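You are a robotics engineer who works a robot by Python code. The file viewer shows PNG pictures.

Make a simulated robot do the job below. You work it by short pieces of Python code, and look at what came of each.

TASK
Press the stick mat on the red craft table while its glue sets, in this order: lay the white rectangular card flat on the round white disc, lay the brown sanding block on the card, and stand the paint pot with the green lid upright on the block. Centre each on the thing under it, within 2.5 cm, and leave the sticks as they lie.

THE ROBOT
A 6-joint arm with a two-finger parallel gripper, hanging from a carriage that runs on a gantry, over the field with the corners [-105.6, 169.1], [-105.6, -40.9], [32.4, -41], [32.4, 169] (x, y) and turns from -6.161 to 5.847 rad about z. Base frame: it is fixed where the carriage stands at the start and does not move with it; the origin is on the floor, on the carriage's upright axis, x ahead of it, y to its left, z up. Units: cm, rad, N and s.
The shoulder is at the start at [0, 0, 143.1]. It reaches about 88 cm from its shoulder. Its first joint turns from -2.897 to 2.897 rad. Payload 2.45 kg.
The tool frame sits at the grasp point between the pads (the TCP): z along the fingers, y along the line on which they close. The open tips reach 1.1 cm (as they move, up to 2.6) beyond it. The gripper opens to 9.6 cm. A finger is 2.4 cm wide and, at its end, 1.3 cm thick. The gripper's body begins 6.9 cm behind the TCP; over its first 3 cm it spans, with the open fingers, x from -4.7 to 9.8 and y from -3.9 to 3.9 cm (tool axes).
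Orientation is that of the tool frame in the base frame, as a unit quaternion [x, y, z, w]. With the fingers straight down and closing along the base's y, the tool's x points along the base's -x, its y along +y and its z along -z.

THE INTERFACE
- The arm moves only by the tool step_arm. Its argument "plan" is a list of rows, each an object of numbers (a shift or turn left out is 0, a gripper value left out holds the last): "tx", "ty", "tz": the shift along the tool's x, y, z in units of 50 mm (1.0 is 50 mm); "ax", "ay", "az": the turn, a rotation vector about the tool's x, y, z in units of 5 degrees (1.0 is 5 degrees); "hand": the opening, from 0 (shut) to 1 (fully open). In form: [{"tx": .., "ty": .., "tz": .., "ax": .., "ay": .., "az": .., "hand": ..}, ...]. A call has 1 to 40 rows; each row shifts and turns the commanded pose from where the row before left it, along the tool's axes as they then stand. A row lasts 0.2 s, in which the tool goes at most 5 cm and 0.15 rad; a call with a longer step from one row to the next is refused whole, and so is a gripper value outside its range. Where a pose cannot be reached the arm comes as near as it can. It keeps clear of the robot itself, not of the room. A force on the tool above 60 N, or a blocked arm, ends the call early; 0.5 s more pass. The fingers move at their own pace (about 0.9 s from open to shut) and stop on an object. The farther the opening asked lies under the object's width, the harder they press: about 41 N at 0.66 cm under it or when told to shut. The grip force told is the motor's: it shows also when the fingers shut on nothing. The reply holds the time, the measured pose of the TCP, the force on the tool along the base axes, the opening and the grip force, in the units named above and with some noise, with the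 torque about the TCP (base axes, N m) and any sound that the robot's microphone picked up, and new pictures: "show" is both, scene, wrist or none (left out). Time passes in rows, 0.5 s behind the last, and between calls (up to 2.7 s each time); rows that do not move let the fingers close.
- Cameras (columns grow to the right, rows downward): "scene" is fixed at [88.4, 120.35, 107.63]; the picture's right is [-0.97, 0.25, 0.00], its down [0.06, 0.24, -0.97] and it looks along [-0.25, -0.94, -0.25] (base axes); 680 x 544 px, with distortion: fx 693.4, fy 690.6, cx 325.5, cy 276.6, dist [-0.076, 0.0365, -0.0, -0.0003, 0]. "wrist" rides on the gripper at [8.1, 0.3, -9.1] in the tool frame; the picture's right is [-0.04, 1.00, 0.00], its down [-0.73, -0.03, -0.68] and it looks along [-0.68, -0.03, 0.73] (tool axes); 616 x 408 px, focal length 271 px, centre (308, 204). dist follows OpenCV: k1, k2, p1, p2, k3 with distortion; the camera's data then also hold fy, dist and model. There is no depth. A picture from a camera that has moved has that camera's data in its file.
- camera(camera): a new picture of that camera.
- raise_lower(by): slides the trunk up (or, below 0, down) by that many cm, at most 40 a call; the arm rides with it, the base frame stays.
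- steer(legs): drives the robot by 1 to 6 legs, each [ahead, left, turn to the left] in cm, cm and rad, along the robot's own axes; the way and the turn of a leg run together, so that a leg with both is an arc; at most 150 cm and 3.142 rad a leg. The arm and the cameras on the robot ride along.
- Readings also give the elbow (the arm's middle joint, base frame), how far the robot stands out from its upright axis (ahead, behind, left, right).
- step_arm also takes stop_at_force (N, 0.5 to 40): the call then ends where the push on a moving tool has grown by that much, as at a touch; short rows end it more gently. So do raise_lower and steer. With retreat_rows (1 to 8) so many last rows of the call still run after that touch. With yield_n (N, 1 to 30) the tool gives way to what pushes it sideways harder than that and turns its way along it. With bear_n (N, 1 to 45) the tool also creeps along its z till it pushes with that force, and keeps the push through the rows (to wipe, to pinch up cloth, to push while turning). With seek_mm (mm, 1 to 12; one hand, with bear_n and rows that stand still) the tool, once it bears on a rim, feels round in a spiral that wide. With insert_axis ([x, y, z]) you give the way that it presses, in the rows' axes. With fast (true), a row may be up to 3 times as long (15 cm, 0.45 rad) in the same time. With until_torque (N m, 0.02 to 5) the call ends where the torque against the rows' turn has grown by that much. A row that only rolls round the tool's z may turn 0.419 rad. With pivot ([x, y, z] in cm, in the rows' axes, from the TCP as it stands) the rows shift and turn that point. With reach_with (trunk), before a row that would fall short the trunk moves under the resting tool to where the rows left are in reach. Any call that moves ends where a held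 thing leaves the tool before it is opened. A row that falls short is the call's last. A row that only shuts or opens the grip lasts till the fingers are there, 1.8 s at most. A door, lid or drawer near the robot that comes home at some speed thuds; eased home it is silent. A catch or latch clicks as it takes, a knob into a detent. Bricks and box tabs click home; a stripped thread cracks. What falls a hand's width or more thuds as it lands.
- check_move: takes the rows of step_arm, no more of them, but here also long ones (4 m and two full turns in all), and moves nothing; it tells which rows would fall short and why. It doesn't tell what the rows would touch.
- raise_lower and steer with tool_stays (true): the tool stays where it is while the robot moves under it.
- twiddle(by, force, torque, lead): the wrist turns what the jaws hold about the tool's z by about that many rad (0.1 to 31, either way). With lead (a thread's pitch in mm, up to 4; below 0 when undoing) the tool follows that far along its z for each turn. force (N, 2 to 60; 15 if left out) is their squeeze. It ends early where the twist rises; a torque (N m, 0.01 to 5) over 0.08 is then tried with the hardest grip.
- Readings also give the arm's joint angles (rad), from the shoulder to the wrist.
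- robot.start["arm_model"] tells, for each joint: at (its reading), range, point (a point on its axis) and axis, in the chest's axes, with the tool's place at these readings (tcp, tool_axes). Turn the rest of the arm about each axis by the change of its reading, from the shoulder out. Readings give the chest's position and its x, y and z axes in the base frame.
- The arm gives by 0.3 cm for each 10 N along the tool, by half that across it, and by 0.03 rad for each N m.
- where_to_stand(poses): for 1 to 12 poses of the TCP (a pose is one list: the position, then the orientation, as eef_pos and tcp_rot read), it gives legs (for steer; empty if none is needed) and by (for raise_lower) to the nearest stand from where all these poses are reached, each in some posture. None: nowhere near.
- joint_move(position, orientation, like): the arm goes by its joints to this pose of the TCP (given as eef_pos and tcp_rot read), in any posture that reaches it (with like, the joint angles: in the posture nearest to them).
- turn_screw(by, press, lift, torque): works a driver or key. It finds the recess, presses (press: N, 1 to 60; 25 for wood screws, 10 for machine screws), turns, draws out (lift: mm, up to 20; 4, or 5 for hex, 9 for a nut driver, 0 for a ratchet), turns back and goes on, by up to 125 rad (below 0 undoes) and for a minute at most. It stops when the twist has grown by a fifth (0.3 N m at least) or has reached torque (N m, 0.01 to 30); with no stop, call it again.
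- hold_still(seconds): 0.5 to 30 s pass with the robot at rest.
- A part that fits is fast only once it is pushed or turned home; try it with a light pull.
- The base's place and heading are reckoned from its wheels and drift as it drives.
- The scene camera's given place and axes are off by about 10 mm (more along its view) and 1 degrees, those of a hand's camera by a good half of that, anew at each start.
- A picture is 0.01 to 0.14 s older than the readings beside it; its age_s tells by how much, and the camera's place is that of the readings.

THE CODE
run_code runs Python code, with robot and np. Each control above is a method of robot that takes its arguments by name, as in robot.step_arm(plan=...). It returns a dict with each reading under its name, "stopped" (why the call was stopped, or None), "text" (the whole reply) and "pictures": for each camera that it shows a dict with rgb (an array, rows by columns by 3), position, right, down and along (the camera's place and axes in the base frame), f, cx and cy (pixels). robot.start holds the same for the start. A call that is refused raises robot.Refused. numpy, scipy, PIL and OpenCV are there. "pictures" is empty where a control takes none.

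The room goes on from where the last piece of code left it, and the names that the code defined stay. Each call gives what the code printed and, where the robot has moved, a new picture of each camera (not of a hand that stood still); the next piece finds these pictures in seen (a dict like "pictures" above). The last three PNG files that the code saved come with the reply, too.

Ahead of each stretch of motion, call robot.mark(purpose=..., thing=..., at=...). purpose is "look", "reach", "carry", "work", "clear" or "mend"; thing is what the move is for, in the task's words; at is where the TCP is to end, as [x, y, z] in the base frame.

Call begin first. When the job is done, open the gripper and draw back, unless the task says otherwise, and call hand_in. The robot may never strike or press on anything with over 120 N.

Request:
begin()

```text
The code runs in /workdir/runs/start0.
t: 0.0
eef_pos: [29.28, 30.08, 97.43]
tcp_rot: [0.001, 1.0, 0.001, 0.0]
ft_force: [1.0, -0.3, 0.8]
ft_torque: [0.0, 0.01, -0.01]
grip_width: 9.59
gripper_force: 0.1
joint angles: [-0.801, 0.265, 0.0, 1.747, 0.0, -2.011, 0.801]
elbow: [9.12, 9.35, 109.85]
trunk travel left (down, up): [-38.5, 21.7]
robot x, y, heading: [-0.26, 0.12, 0.001]
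stands out: [34.5, 9.7, 37.0, 9.7]
chest position: [0.08, 0.04, 143.16]
chest axes: [[1.0, 0.0, 0.0], [0.0, 1.0, 0.0], [0.0, 0.0, 1.0]]
at 0 s; pictures: scene, wrist
```

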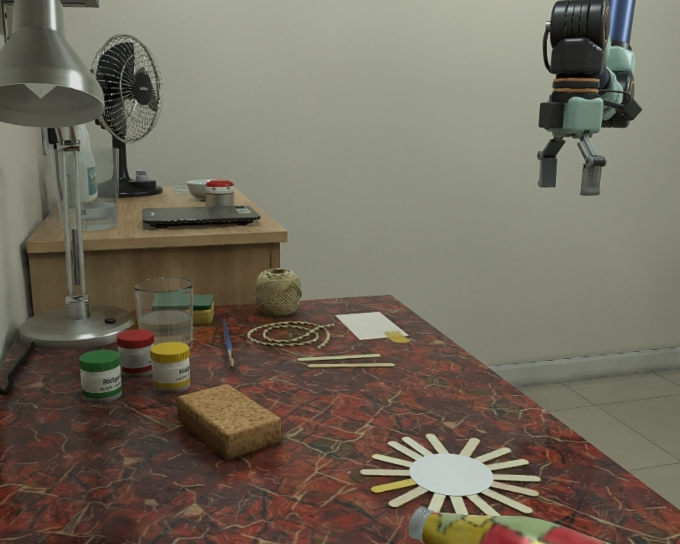

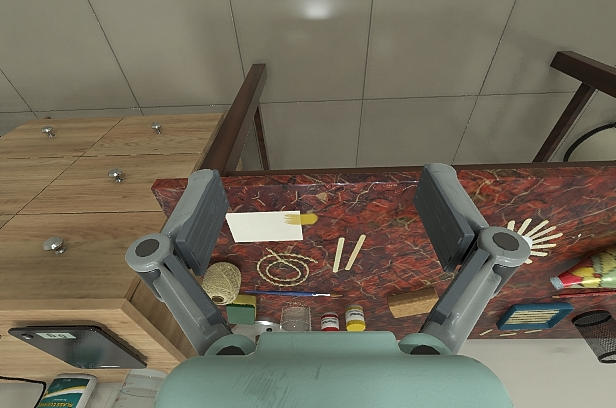

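```python
from PIL import Image
import cv2
s=robot.start
for k,v in s.items():
    if k!='pictures': print(k,v)
for c,p in s['pictures'].items():
    print(c,{k:v for k,v in p.items() if k!='rgb'})
def save(p,name,box=None,sc=2):
    im=Image.fromarray(np.asarray(p['rgb']).astype(np.uint8))
    if box: im=im.crop(box)
    im=im.resize((im.width*sc,im.height*sc),Image.LANCZOS); im.save(name)
save(s['pictures']['scene'],'a.png',(0,240,680,544),2)
save(s['pictures']['wrist'],'b.png',(130,150,616,408),3)
```

```text
stopped None
text t: 0.0
eef_pos: [29.28, 30.08, 97.43]
tcp_rot: [0.001, 1.0, 0.001, 0.0]
ft_force: [1.0, -0.3, 0.8]
ft_torque: [0.0, 0.01, -0.01]
grip_width: 9.59
gripper_force: 0.1
joint angles: [-0.801, 0.265, 0.0, 1.747, 0.0, -2.011, 0.801]
elbow: [9.12, 9.35, 109.85]
trunk travel left (down, up): [-38.5, 21.7]
robot x, y, heading: [-0.26, 0.12, 0.001]
stands out: [34.5, 9.7, 37.0, 9.7]
chest position: [0.08, 0.04, 143.16]
chest axes: [[1.0, 0.0, 0.0], [0.0, 1.0, 0.0], [0.0, 0.0, 1.0]]
t 0.0
eef_pos [29.28, 30.08, 97.43]
tcp_rot [0.001, 1.0, 0.001, 0.0]
ft_force [1.0, -0.3, 0.8]
ft_torque [0.0, 0.01, -0.01]
grip_width 9.59
gripper_force 0.1
joint angles [-0.801, 0.265, 0.0, 1.747, 0.0, -2.011, 0.801]
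elbow [9.12, 9.35, 109.85]
trunk travel left (down, up) [-38.5, 21.7]
robot x, y, heading [-0.26, 0.12, 0.001]
stands out [34.5, 9.7, 37.0, 9.7]
chest position [0.08, 0.04, 143.16]
chest axes [[1.0, 0.0, 0.0], [0.0, 1.0, 0.0], [0.0, 0.0, 1.0]]
arm_model {'at': [-0.80076, 0.26512, 0.0, 1.7476, 0.0, -2.0101, 0.80058], 'range': [[-2.86234, 2.86234], [-1.15192, 2.16421], [0.0, 0.0], [0.03491, 2.56563], [-2.86234, 2.86234], [-2.00713, 0.95993], [-3.00197, 3.00197]], 'point': [[0.0, 0.0, 10.09], [0.0, 0.0, 0.0], [1.94, 2.0, -10.25], [8.91, 9.18, -33.21], [16.11, 16.62, -32.34], [29.12, 30.03, -23.5], [29.14, 30.04, -30.5]], 'axis': [[0.0, 0.0, -1.0], [0.7178, -0.6962, 0.0], [0.0, 0.0, 0.0], [0.7178, -0.6962, 0.0], [0.6293, 0.6489, 0.4277], [0.7178, -0.6962, 0.0], [0.0019, 0.0019, -1.0]], 'slides': [False, False, False, False, False, False, False], 'tcp': [29.17, 30.07, -45.66], 'tool_axes': [[-1.0, 0.0, -0.0019], [0.0, 1.0, 0.0019], [0.0019, 0.0019, -1.0]]}
scene {'position': array([ 88.4 , 120.35, 107.63]), 'right': array([-0.9673,  0.2536,  0.    ]), 'down': array([ 0.0628,  0.2395, -0.9689]), 'along': array([-0.2457, -0.9372, -0.2476]), 'f': 693.4, 'cx': 325.5, 'cy': 276.6, 'fy': 690.6, 'dist': array([-0.076 ,  0.0365, -0.    , -0.0003,  0.    ]), 'model': 'radial', 'age_s': 0.032}
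wrist {'position': array([ 21.05,  30.31, 106.58]), 'right': array([0.0383, 0.9993, 0.0031]), 'down': array([ 0.7315, -0.0302,  0.6812]), 'along': array([ 0.6808, -0.0238, -0.7321]), 'f': 270.7, 'cx': 308.0, 'cy': 204.0, 'age_s': 0.037}
at 0 s; pictures: a.png, b.png
```

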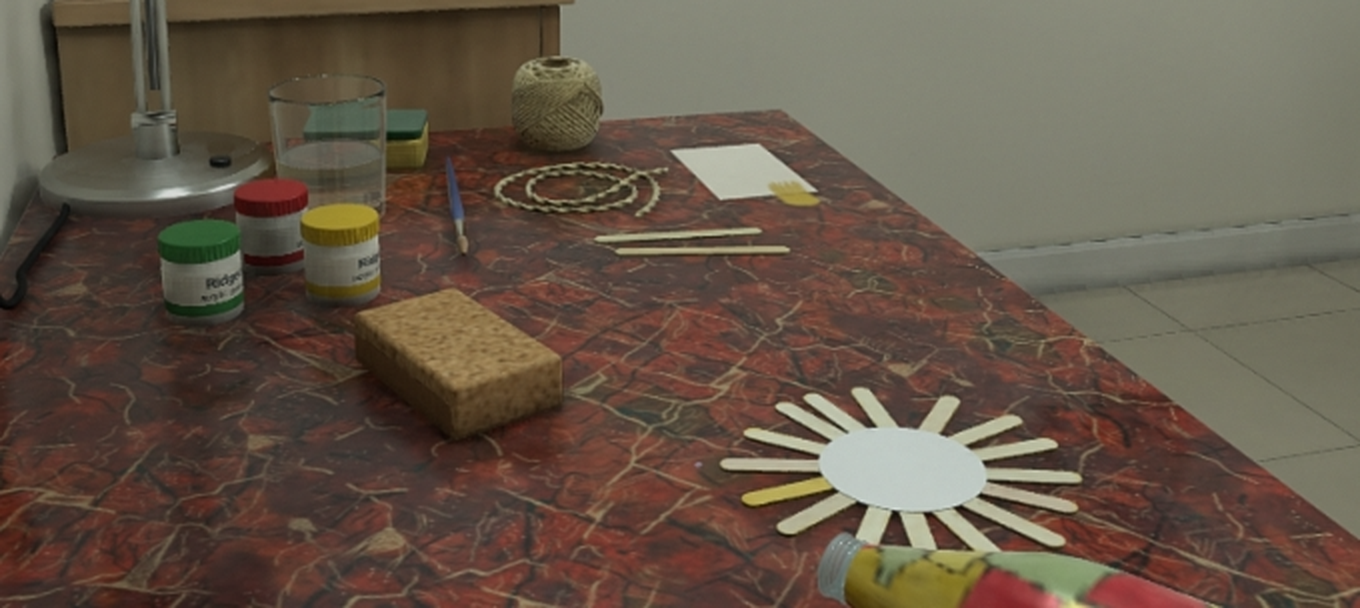

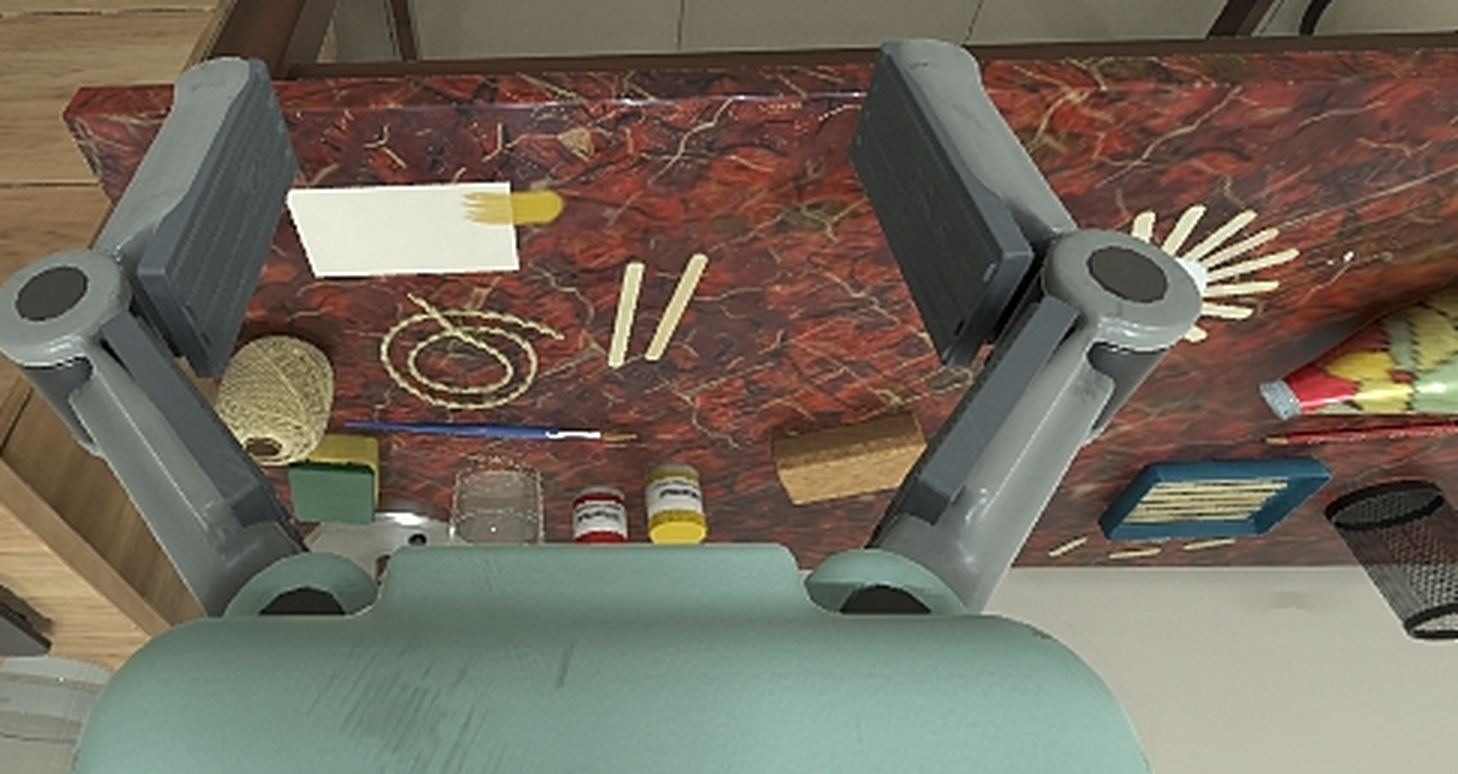

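```python
S0=s['pictures']['scene']; W0=s['pictures']['wrist']
def ray(p,u,v):
    fy=p.get('fy',p['f'])
    K=np.array([[p['f'],0,p['cx']],[0,fy,p['cy']],[0,0,1.]])
    d=np.array(p.get('dist',np.zeros(5)),float)
    x,y=cv2.undistortPoints(np.array([[[u,v]]],float),K,d)[0,0]
    r=np.array(p['right'])*x+np.array(p['down'])*y+np.array(p['along'])
    return np.array(p['position'],float),r/np.linalg.norm(r)
def onz(p,u,v,z):
    o,r=ray(p,u,v); return o+r*(z-o[2])/r[2]
def tri(*obs):
    A=np.zeros((3,3));b=np.zeros(3);R=[]
    for p,u,v in obs:
        o,r=ray(p,u,v);M=np.eye(3)-np.outer(r,r);A+=M;b+=M@o;R.append((o,M))
    X=np.linalg.solve(A,b); return X.round(2),[round(float(np.linalg.norm(M@(X-o))),2) for o,M in R]
def proj(p,X):
    d=np.array(X,float)-p['position'];c=np.array([d@p['right'],d@p['down'],d@p['along']])
    fy=p.get('fy',p['f'])
    K=np.array([[p['f'],0,p['cx']],[0,fy,p['cy']],[0,0,1.]])
    return cv2.projectPoints(c[None],np.zeros(3),np.zeros(3),K,np.array(p.get('dist',np.zeros(5)),float))[0][0,0]
from PIL import ImageDraw
def zoom(p,name,box,sc=6,step=10):
    im=Image.fromarray(np.asarray(p['rgb']).astype(np.uint8)).crop(box)
    im=im.resize((im.width*sc,im.height*sc),Image.BICUBIC); d=ImageDraw.Draw(im)
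    for u in range((box[0]//step+1)*step,box[2],step):
        x=(u-box[0]+.5)*sc; d.line([(x,0),(x,8)],fill='cyan'); d.text((x+2,8),str(u),fill='cyan')
    for v in range((box[1]//step+1)*step,box[3],step):
        y=(v-box[1]+.5)*sc; d.line([(0,y),(8,y)],fill='cyan'); d.text((10,y-5),str(v),fill='cyan')
    im.save(name)
zoom(S0,'a.png',(280,280,460,380),8)
zoom(W0,'b.png',(210,165,390,290),8)
```

```text
at 0 s; pictures: a.png, b.png
```

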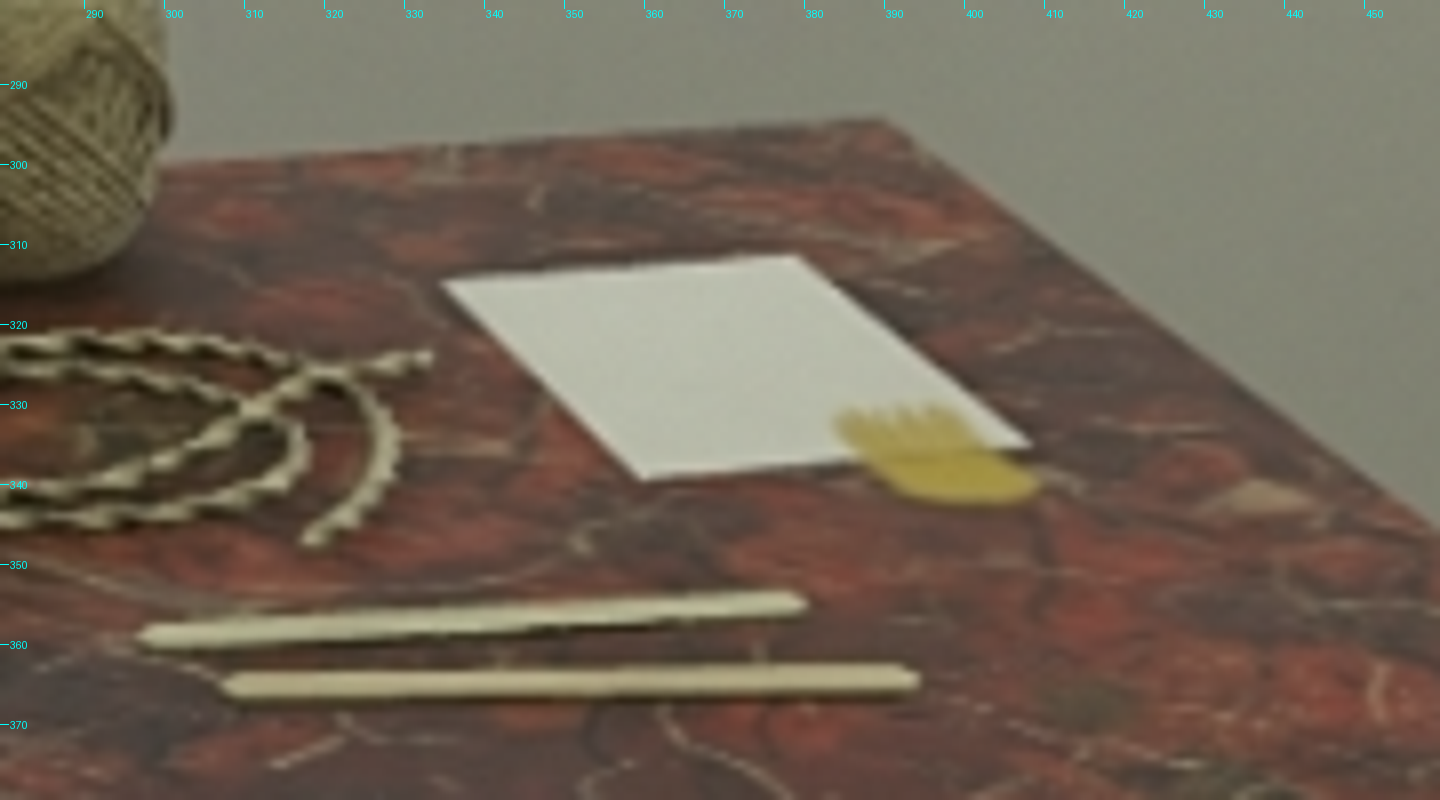

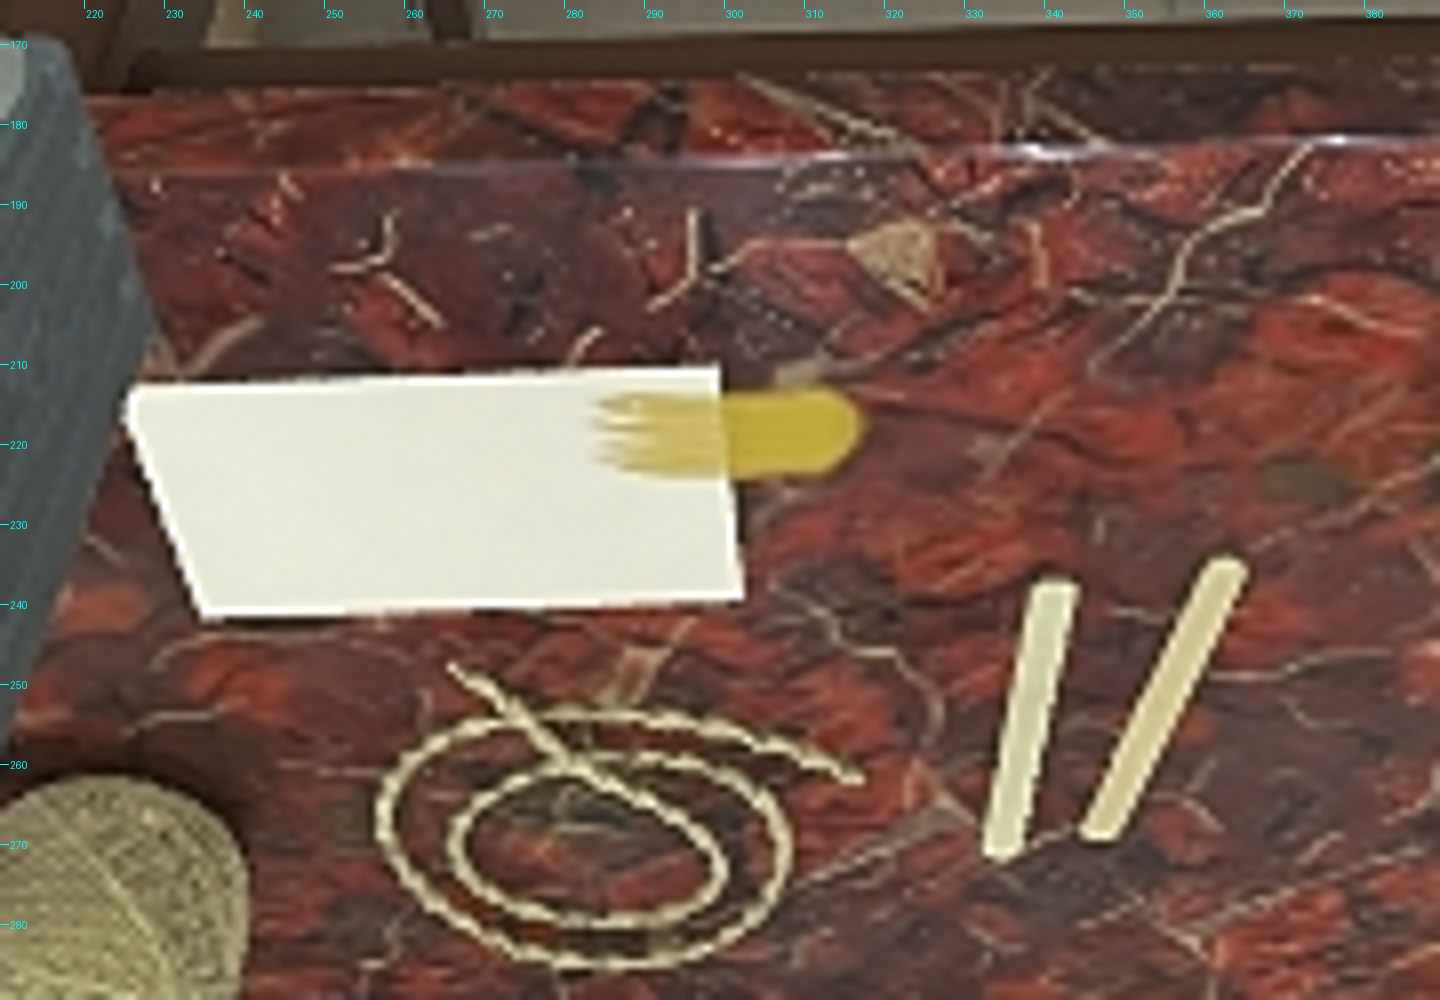

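```python
pairs={'c_front_far':((379.3,311.2),(224.5,212.6)),'c_back_far':((334.5,314.6),(234.6,241.8)),'c_back_near':((359.7,339.7),(302.5,239.2)),'c_front_near':((408.8,335.3),(299.3,210.3)),
'st1a':((380.3,354.6),(341.4,236.6)),'st1b':((296.7,359),(334.6,272)),'st2a':((394.4,364.2),(363.2,234.2)),'st2b':((307.2,365.2),(346.4,269.7)),
'rope1':((333.5,324),(265.5,247.5)),'rope2':((318,347.3),(317.5,262)),'corner':((390,294.3),(151.5,189))}
for k,(a,b) in pairs.items(): print(k,tri((S0,*a),(W0,*b)))
zoom(S0,'a.png',(340,410,560,544),6)
zoom(S0,'b.png',(60,300,300,470),6)
zoom(W0,'c.png',(300,200,580,345),5)
```

```text
c_front_far (array([52.06, 15.5 , 73.89]), [0.64, 0.64])
c_back_far (array([59.74, 15.46, 73.91]), [0.62, 0.62])
c_back_near (array([59.49, 28.2 , 73.89]), [0.66, 0.66])
c_front_near (array([51.89, 28.13, 73.9 ]), [0.76, 0.76])
st1a (array([58.82, 35.36, 74.08]), [0.67, 0.67])
st1b (array([70.24, 34.36, 74.18]), [0.59, 0.59])
st2a (array([58.26, 39.29, 74.11]), [0.71, 0.71])
st2b (array([69.41, 36.82, 74.18]), [0.64, 0.64])
rope1 (array([61.42, 21.02, 74.16]), [0.58, 0.58])
rope2 (array([66.39, 30.82, 74.24]), [0.6, 0.6])
corner (array([46.57,  5.48, 73.75]), [0.7, 0.7])
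at 0 s; pictures: a.png, b.png, c.png
```

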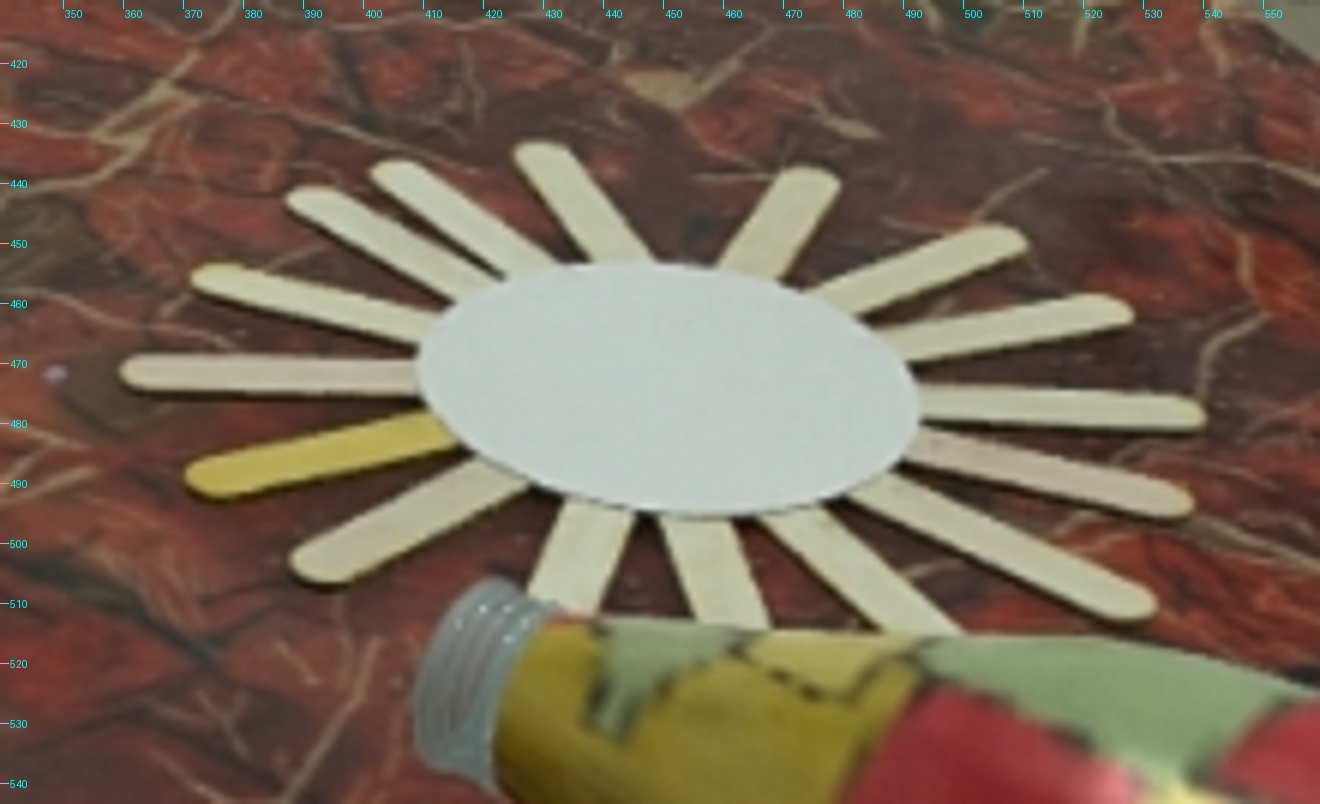

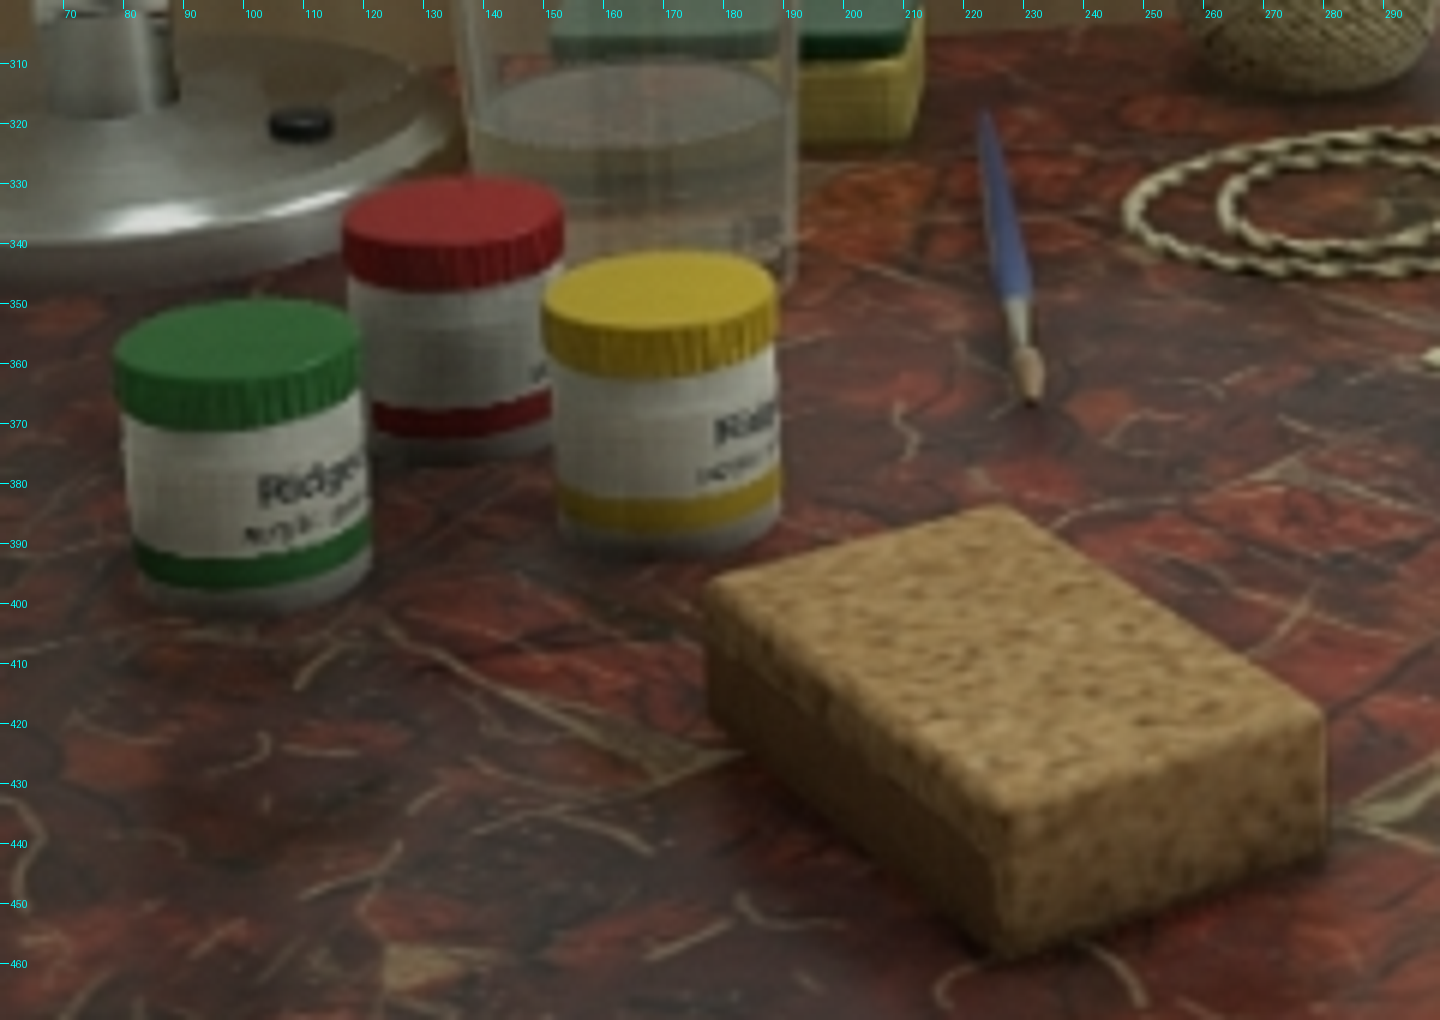

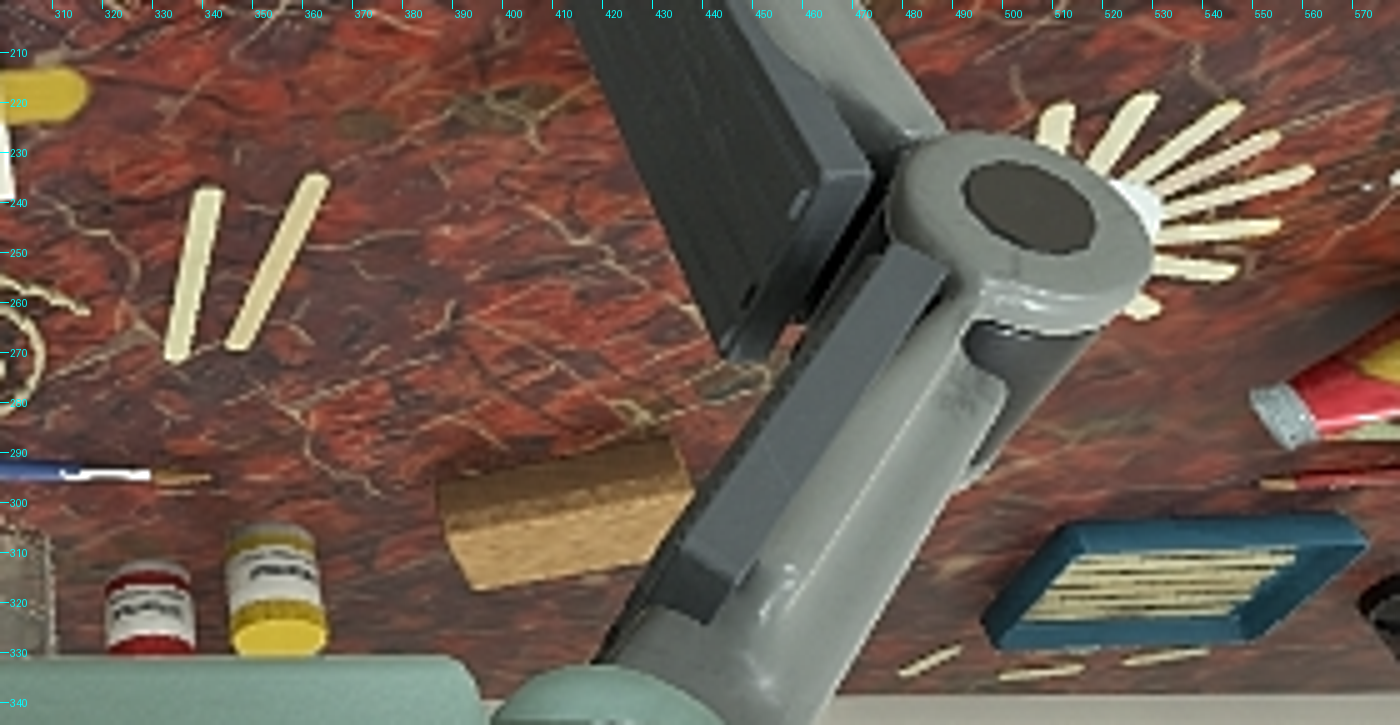

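```python
zt=73.9
print('disc',onz(S0,451,474.3,zt+.4), [onz(S0,*q,zt+.4).round(1) for q in [(409,471),(493,477),(445,453),(457,495.5)]])
print('sticks',tri((S0,532,510.5),(W0,562.5,233.5)),tri((S0,538.5,493.5),(W0,555.5,226)),tri((S0,540.5,478.5),(W0,547.5,219.7)))
print('block',tri((S0,225.5,383),(W0,388.5,306.5)),tri((S0,176.5,395.5),(W0,394,317.7)),tri((S0,281,443),(W0,433.5,286.5)))
print('yellow lid',tri((S0,169.5,347.3),(W0,355.3,327)))
print('block top',[onz(S0,*q,zt+2.8).round(1) for q in [(225.5,383),(176.5,395.5),(228,435),(281,418)]])
print('block bot',[onz(S0,*q,zt).round(1) for q in [(178,419),(228,460),(281,443)]])
for n,q in dict(green=(99,355.7),red=(135,334.5),yellow=(169.5,347.3)).items(): print(n,onz(S0,*q,zt+5.2).round(1))
print('lamp base',onz(S0,77,322,zt+2))
for d in (60,70,80,90):
    o,r=ray(S0,42,104); print(d,o+r*d)
zoom(S0,'a.png',(510,0,660,210),5)
zoom(W0,'b.png',(400,150,550,300),7)
zoom(S0,'c.png',(0,0,200,360),3,20)
```

```text
disc [62.8547108  68.41233413 74.3       ] [array([66.4, 66.8, 74.3]), array([59.3, 69.9, 74.3]), array([61.7, 64.6, 74.3]), array([63.8, 71.8, 74.3])]
sticks (array([59.41, 75.36, 74.48]), [0.73, 0.73]) (array([57.41, 73.05, 74.39]), [0.74, 0.74]) (array([55.8 , 70.79, 74.32]), [0.72, 0.72])
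block (array([81.08, 46.76, 76.83]), [0.43, 0.43]) (array([86.68, 48.98, 76.9 ]), [0.47, 0.47]) (array([76.97, 56.95, 74.14]), [0.7, 0.7])
yellow lid (array([86.82, 39.29, 78.98]), [0.38, 0.38])
block top [array([80.9, 47.4, 76.7]), array([86.5, 49.6, 76.7]), array([82.2, 60.1, 76.7]), array([76.6, 57.7, 76.7])]
block bot [array([86.5, 49.5, 73.9]), array([82.3, 59.8, 73.9]), array([76.6, 57.7, 73.9])]
green [94.8 41.5 79.1]
red [90.7 34.8 79.1]
yellow [86.7 40.7 79.1]
lamp base [99.42522013 17.29168809 75.9       ]
60 [ 95.95705514  60.8278726  107.54475322]
70 [ 97.21656433  50.90751803 107.53054542]
80 [ 98.47607352  40.98716346 107.51633763]
90 [ 99.73558271  31.0668089  107.50212983]
at 0 s; pictures: a.png, b.png, c.png
```

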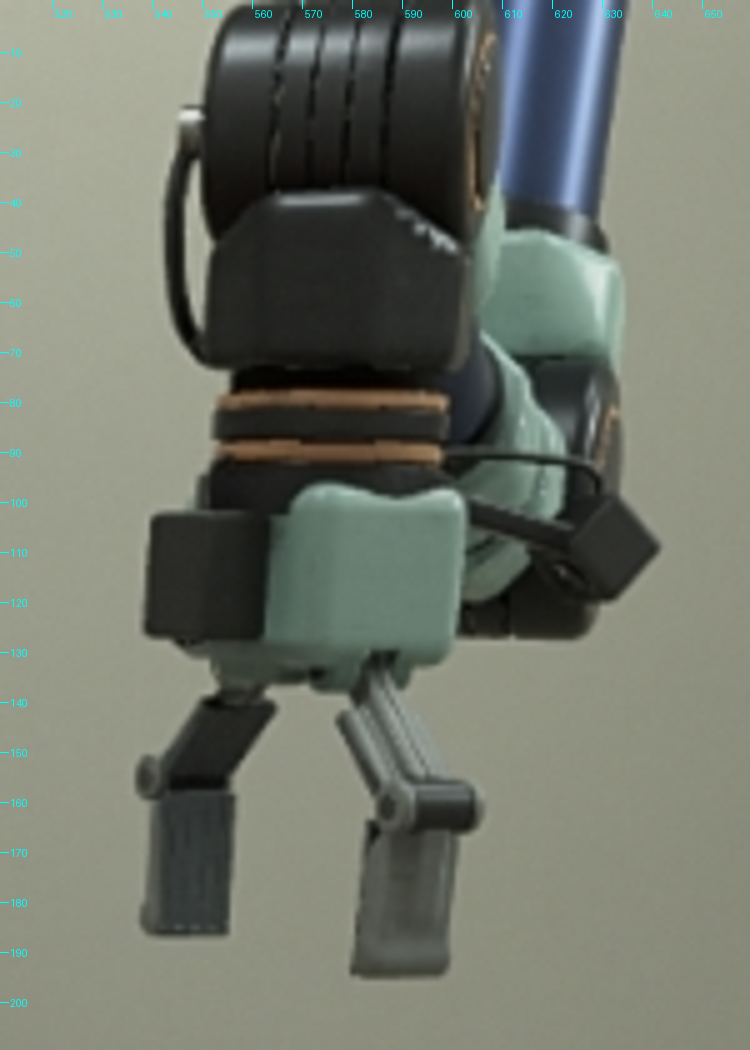

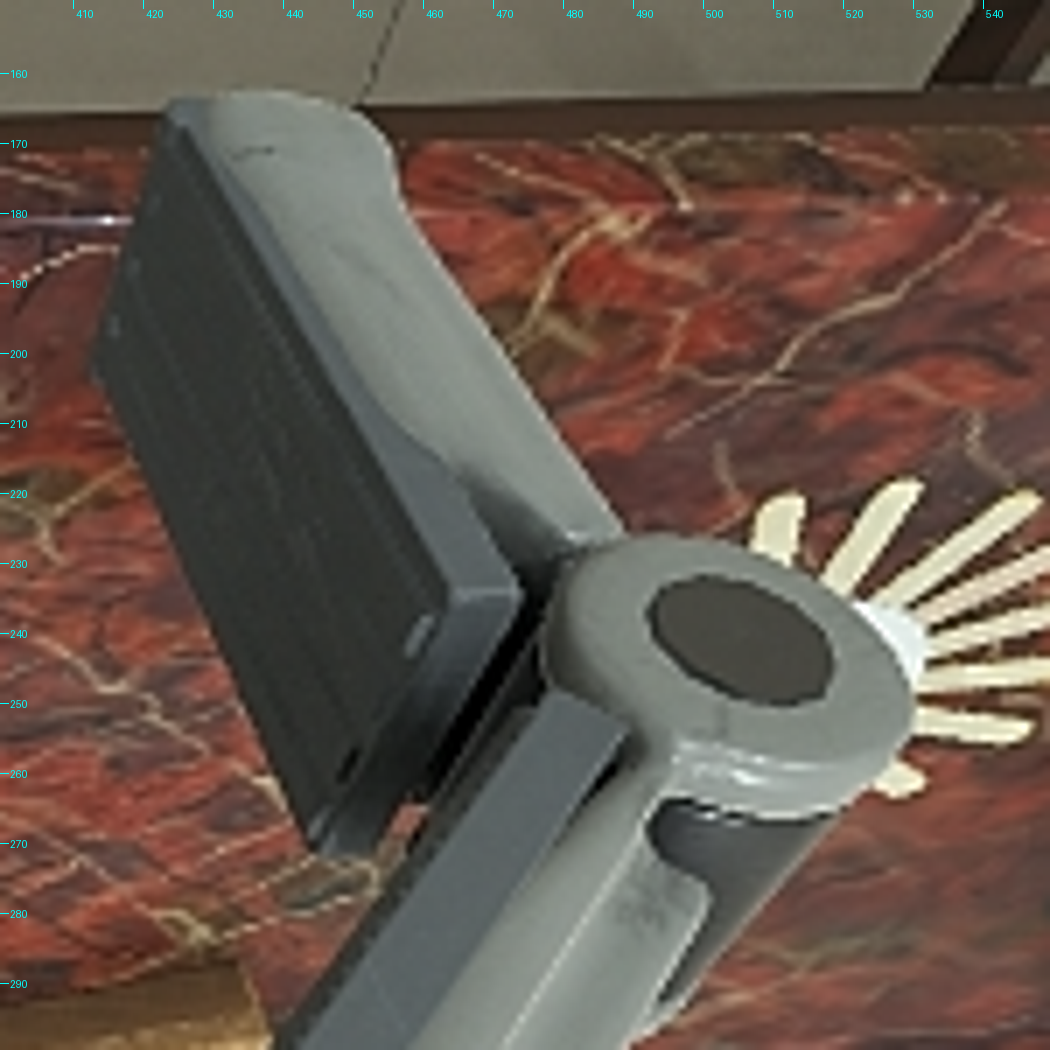

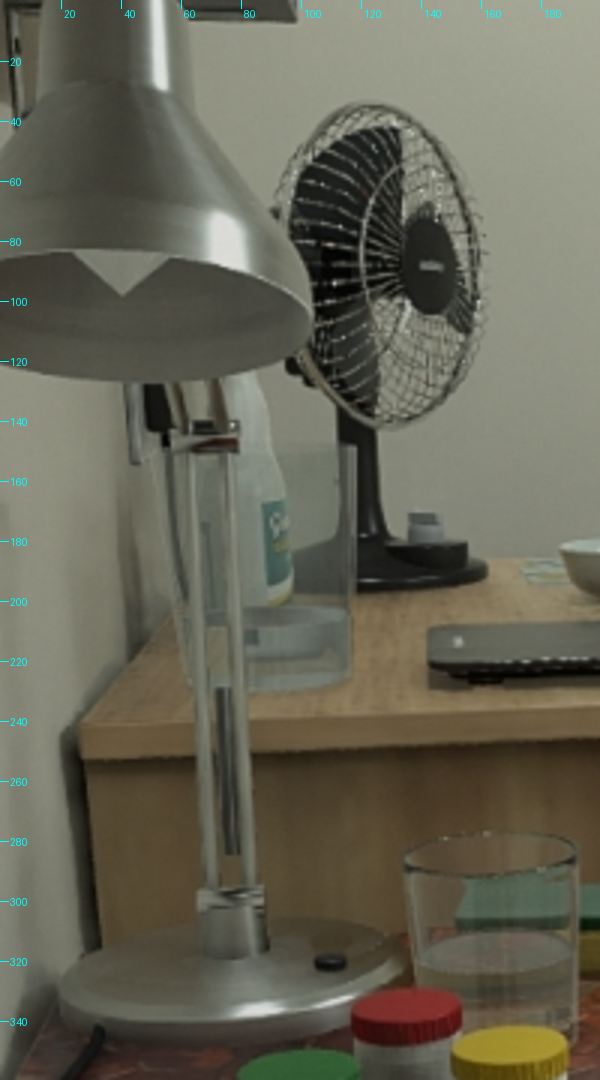

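```python
from scipy.spatial.transform import Rotation as Rot, Slerp
from scipy.optimize import least_squares
from scipy.interpolate import BSpline
AM=s['arm_model']
def fk(q):
    R=np.eye(3);t=np.zeros(3);pts=[]
    for i in range(7):
        a=np.array(AM['axis'][i]);p=np.array(AM['point'][i]);pts.append(R@p+t)
        if np.linalg.norm(a)<.5: continue
        Ri=Rot.from_rotvec(a/np.linalg.norm(a)*(q[i]-AM['at'][i])).as_matrix()
        t=R@(p-Ri@p)+t;R=R@Ri
    return R@np.array(AM['tcp'])+t,R@np.array(AM['tool_axes']).T,pts
def ik(P,R,chest,q0=None):
    q0=np.array(AM['at'] if q0 is None else q0,float)
    def f(q):
        p,r,_=fk(q);return np.r_[p+chest-P,20*Rot.from_matrix(r@R.T).as_rotvec(),q[2]]
    r=least_squares(f,q0);return r.x.round(2),round(float(np.linalg.norm(r.fun)),2),[(fk(r.x)[2][i]+chest).round(1) for i in (3,5)]
def ori(az,tilt=0):
    # az: azimuth of tool x (camera side); tilt: the fingers lean towards az (camera goes on top)
    a=np.radians(az);t=np.radians(tilt);h=np.array([np.cos(a),np.sin(a),0]);u=np.array([0,0,1.])
    z=-u*np.cos(t)+h*np.sin(t);x=h*np.cos(t)+u*np.sin(t)
    return np.c_[x,np.cross(z,x),z]
def pose(r): return np.array(r['eef_pos'],float),Rot.from_quat(r['tcp_rot']).as_matrix()
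def rows_from(P0,R0,Ps,Rs,hands=None):
    rows=[];p,R=P0,R0
    for i,(p1,R1) in enumerate(zip(Ps,Rs)):
        d=R.T@(p1-p)/5;a=np.degrees(Rot.from_matrix(R.T@R1).as_rotvec())/5
        row=dict(tx=d[0],ty=d[1],tz=d[2],ax=a[0],ay=a[1],az=a[2])
        if hands is not None and hands[i] is not None: row['hand']=hands[i]
        rows.append({k:float(v) for k,v in row.items()});p,R=p1,R1
    return rows
def path(P0,R0,ctrl,R1,vmax=3.5,wmax=.135,rot=(0,1),hand=None,hand_at=0.,nmin=3):
    C=np.array([P0]+[np.array(c,float) for c in ctrl]);k=min(2,len(C)-1)
    sp=BSpline(np.r_[[0]*k,np.linspace(0,1,len(C)-k+1),[1]*k],C,k)
    D=sp(np.linspace(0,1,600));L=np.r_[0,np.cumsum(np.linalg.norm(np.diff(D,axis=0),axis=1))]
    sl=Slerp([0,1],Rot.from_matrix([R0,R1]))
    for n in range(nmin,41):
        t=(np.arange(n)+.5)/n;v=np.minimum(1,np.minimum(t,1-t)/.22);e=np.cumsum(v)/v.sum()
        Ps=np.c_[[np.interp(e*L[-1],L,D[:,j]) for j in range(3)]].T
        Rs=sl(np.clip((e-rot[0])/(rot[1]-rot[0]),0,1)).as_matrix()
        rows=rows_from(P0,R0,Ps,Rs,[hand if (hand is not None and x>=hand_at) else None for x in e])
        if max(np.linalg.norm([r['tx'],r['ty'],r['tz']])*5 for r in rows)<=vmax and max(np.radians(5*np.linalg.norm([r['ax'],r['ay'],r['az']])) for r in rows)<=wmax: break
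    return rows,Ps,Rs
for n,P,R,c in [('card',[55.8,21.8,75.7],ori(270),[25,-3,143.1]),('cardup',[55.8,21.8,84],ori(270),[25,-3,143.1]),('block',[81.5,53.7,76.7],ori(292),[32,43.6,135]),('blockup',[62.8,68.4,84],ori(270),[32,43.6,135]),
  ('pot45',[94.8,41.5,77.2],ori(302,45),[32,43.6,127]),('pot35',[94.8,41.5,77.2],ori(302,35),[32,43.6,127]),('potput',[62.8,68.4,86],ori(320,40),[32,43.6,127])]:
    print(n,ik(np.array(P),R,np.array(c),[-.5,.5,0,1.2,0,-1.6,-1]))
P,R=pose(s)
rows,_,_=path(P,R,[P+[1.3,-5,-16]],ori(270))
print(len(rows),robot.check_move(plan=rows))
```

```text
card (array([-0.68,  0.22, -0.  ,  1.09,  0.  , -1.31, -0.89]), 0.0, [array([ 33.7,   4. , 109.3]), array([55.8, 21.8, 97.9])])
cardup (array([-0.68,  0.15, -0.  ,  1.45,  0.  , -1.61, -0.89]), 0.0, [array([ 32. ,   2.7, 108.7]), array([ 55.8,  21.8, 106.2])])
block (array([-0.2 ,  0.52, -0.  ,  0.93,  0.  , -1.45, -1.75]), 0.0, [array([ 52.4,  47.7, 106.1]), array([81.5, 53.7, 98.9])])
blockup (array([-0.68,  0.17, -0.  ,  1.7 ,  0.  , -1.87, -0.89]), 0.0, [array([ 39.3,  49.5, 100.7]), array([ 62.8,  68.4, 106.2])])
pot45 (array([-0.2 ,  0.76,  0.  ,  0.56, -0.82, -1.14, -1.64]), 0.0, [array([ 58.5,  49. , 103.9]), array([86.5, 54.8, 92.9])])
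pot35 (array([-0.15,  0.78,  0.  ,  0.61, -0.6 , -1.19, -1.8 ]), 0.0, [array([ 59.2,  47.8, 104.4]), array([88.1, 52.3, 95.3])])
potput (array([-1.04,  0.19,  0.  ,  1.83, -0.78, -2.02, -1.76]), 0.0, [array([37.3, 52.6, 93. ]), array([ 51.9,  77.6, 103. ])])
15 {'stopped': None, 'text': 'every row is in reach', 'every row is in reach': '', 'pictures': {}}
at 0 s; pictures: scene, wrist
```

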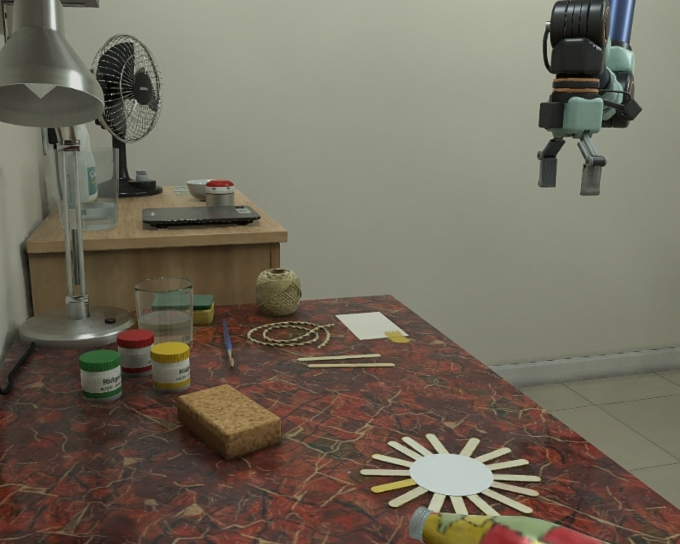

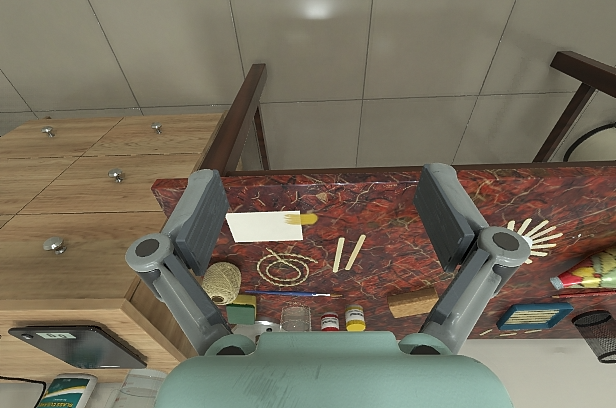

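```python
def brief(r):
    print({k:r.get(k) for k in ['stopped','t','eef_pos','tcp_rot','ft_force','ft_torque','grip_width','gripper_force','robot x, y, heading','chest position','joint angles']})
    ex=[l for l in r['text'].split('\n') if l.split(':')[0] not in s]
    if ex: print(ex)
robot.mark(purpose='reach',thing='white rectangular card',at=[55.8,21.8,75.7])
r=robot.steer(legs=[[25,-3,0]]);brief(r)
W1=robot.camera(camera='wrist')['pictures']['wrist'];r1=r
P,R=pose(r)
rows,_,_=path(P,R,[[55.8,21.8,81]],ori(270),hand=0.9)
r=robot.step_arm(plan=rows,show='both');brief(r)
W2=r['pictures']['wrist'];S2=r['pictures']['scene'];r2=r
save(W1,'a.png');save(W2,'b.png')
```

```text
{'stopped': None, 't': 2.0, 'eef_pos': [54.39, 26.94, 97.44], 'tcp_rot': [0.001, 1.0, 0.001, 0.0], 'ft_force': [-0.3, -0.7, 0.0], 'ft_torque': [0.0, 0.03, 0.01], 'grip_width': 9.59, 'gripper_force': 0.1, 'robot x, y, heading': [25.38, -3.0, 0.004], 'chest position': [25.29, -3.04, 143.22], 'joint angles': [-0.801, 0.265, 0.0, 1.747, 0.0, -2.011, 0.801]}
{'stopped': None, 't': 5.3, 'eef_pos': [55.89, 21.92, 81.07], 'tcp_rot': [-0.706, 0.708, -0.002, 0.0], 'ft_force': [0.3, -0.7, -0.5], 'ft_torque': [-0.01, 0.0, -0.02], 'grip_width': 8.6, 'gripper_force': 0.0, 'robot x, y, heading': [25.43, -3.01, 0.004], 'chest position': [25.32, -3.04, 143.22], 'joint angles': [-0.688, 0.164, 0.0, 1.34, -0.005, -1.503, -0.881]}
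["joints allow a turn about the tool's z of: [3.84, -2.094]"]
at 5 s; pictures: scene, wrist, a.png, b.png
```

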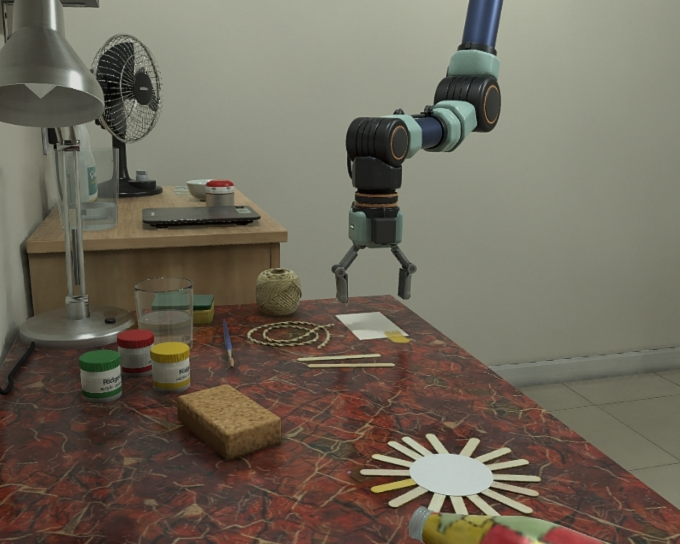

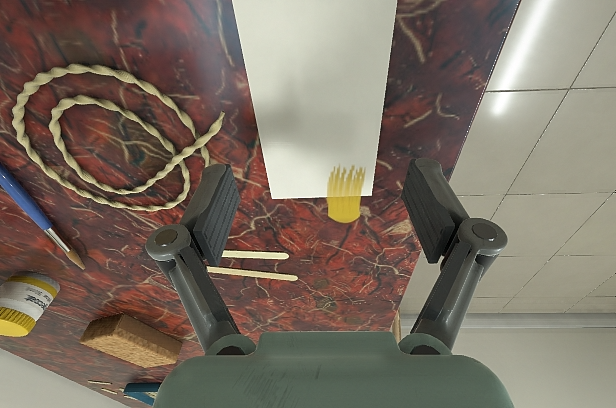

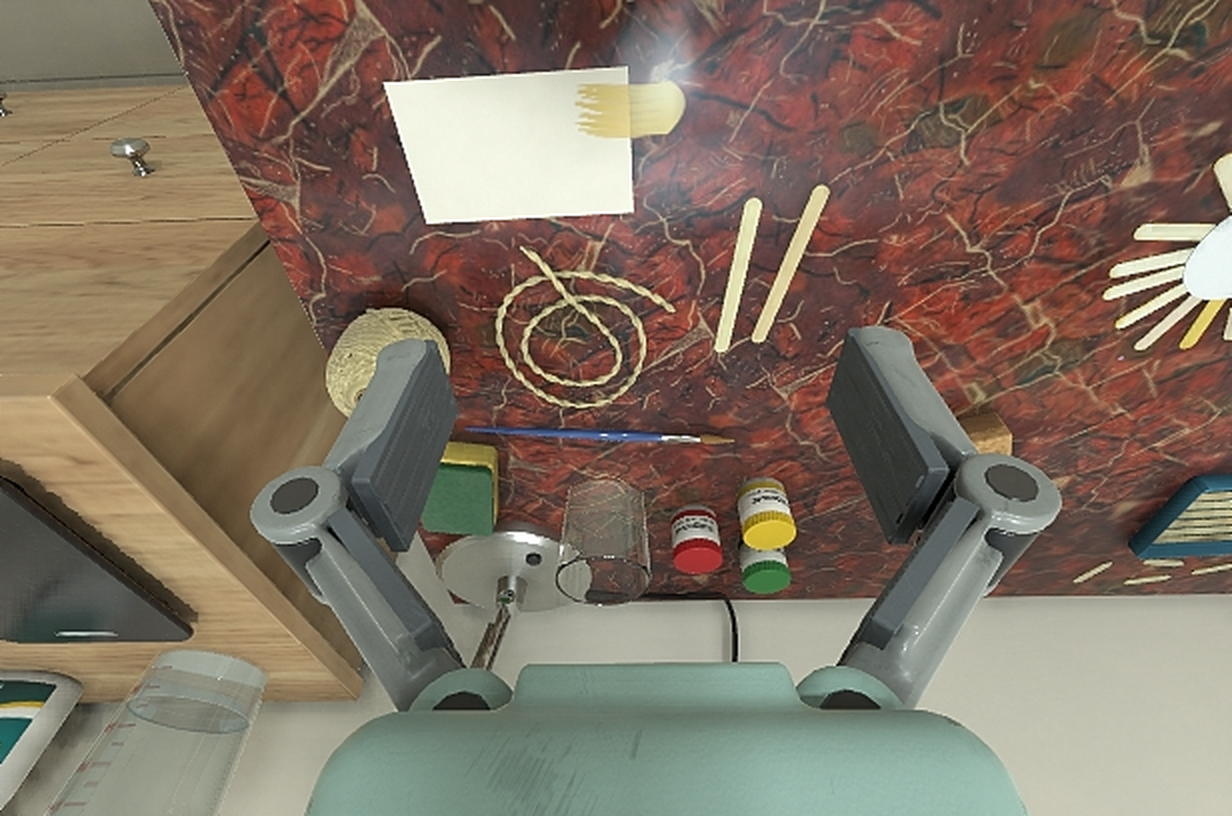

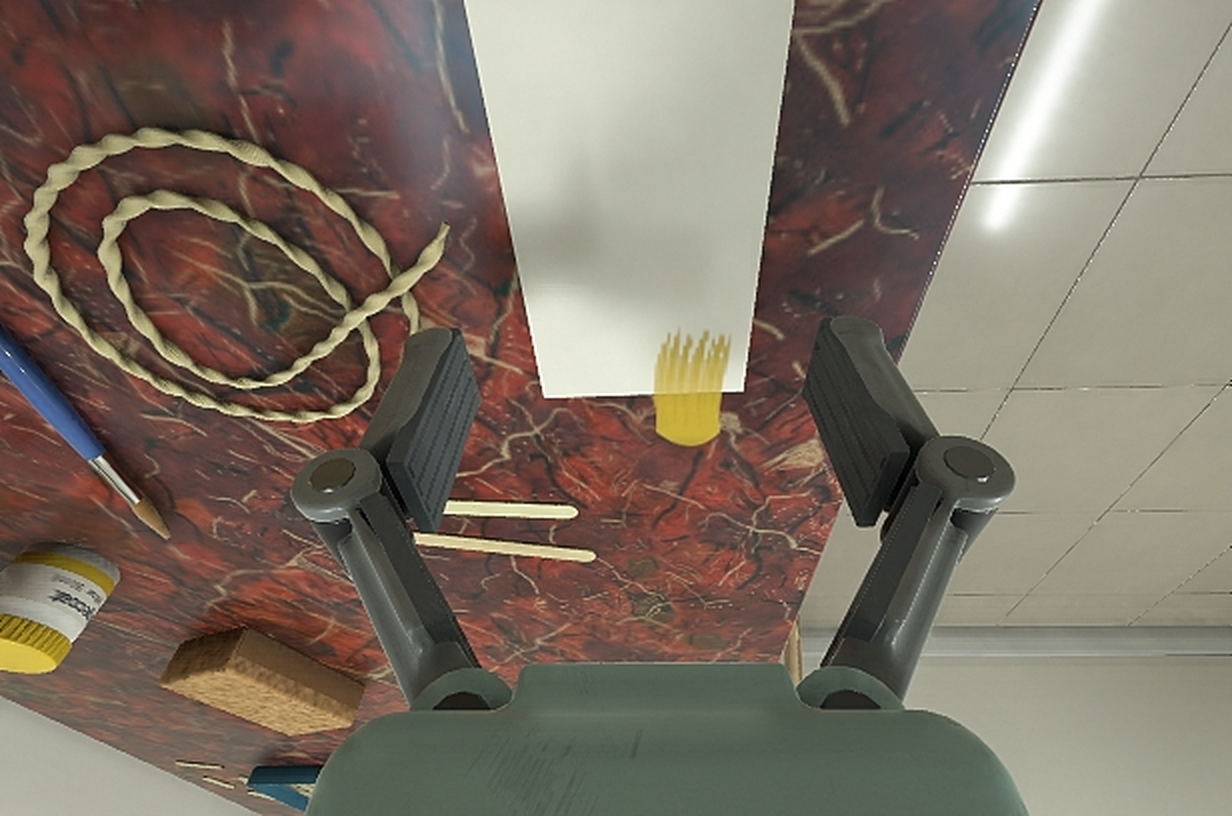

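```python
zoom(W2,'a.png',(180,90,450,300),5)
zoom(W1,'b.png',(180,20,430,190),6)
zoom(S2,'c.png',(310,235,430,350),9)
for W,rr in ((W0,s),(W1,r1),(W2,r2)):
    P,R=pose(rr);print((R.T@(W['position']-P)).round(2),(R.T@np.c_[W['right'],W['down'],W['along']]).T.round(4).tolist())
```

```text
[ 8.23  0.23 -9.15] [[-0.0363, 0.9994, -0.0011], [-0.7316, -0.0274, -0.6813], [-0.6808, -0.0239, 0.7321]]
[ 8.08  0.4  -9.07] [[-0.0385, 0.9993, 0.0008], [-0.7326, -0.0277, -0.6802], [-0.6797, -0.0268, 0.7331]]
[ 8.13  0.36 -9.02] [[-0.0371, 0.9993, 0.0012], [-0.7345, -0.0265, -0.6781], [-0.6777, -0.026, 0.7349]]
at 5 s; pictures: a.png, b.png, c.png
```

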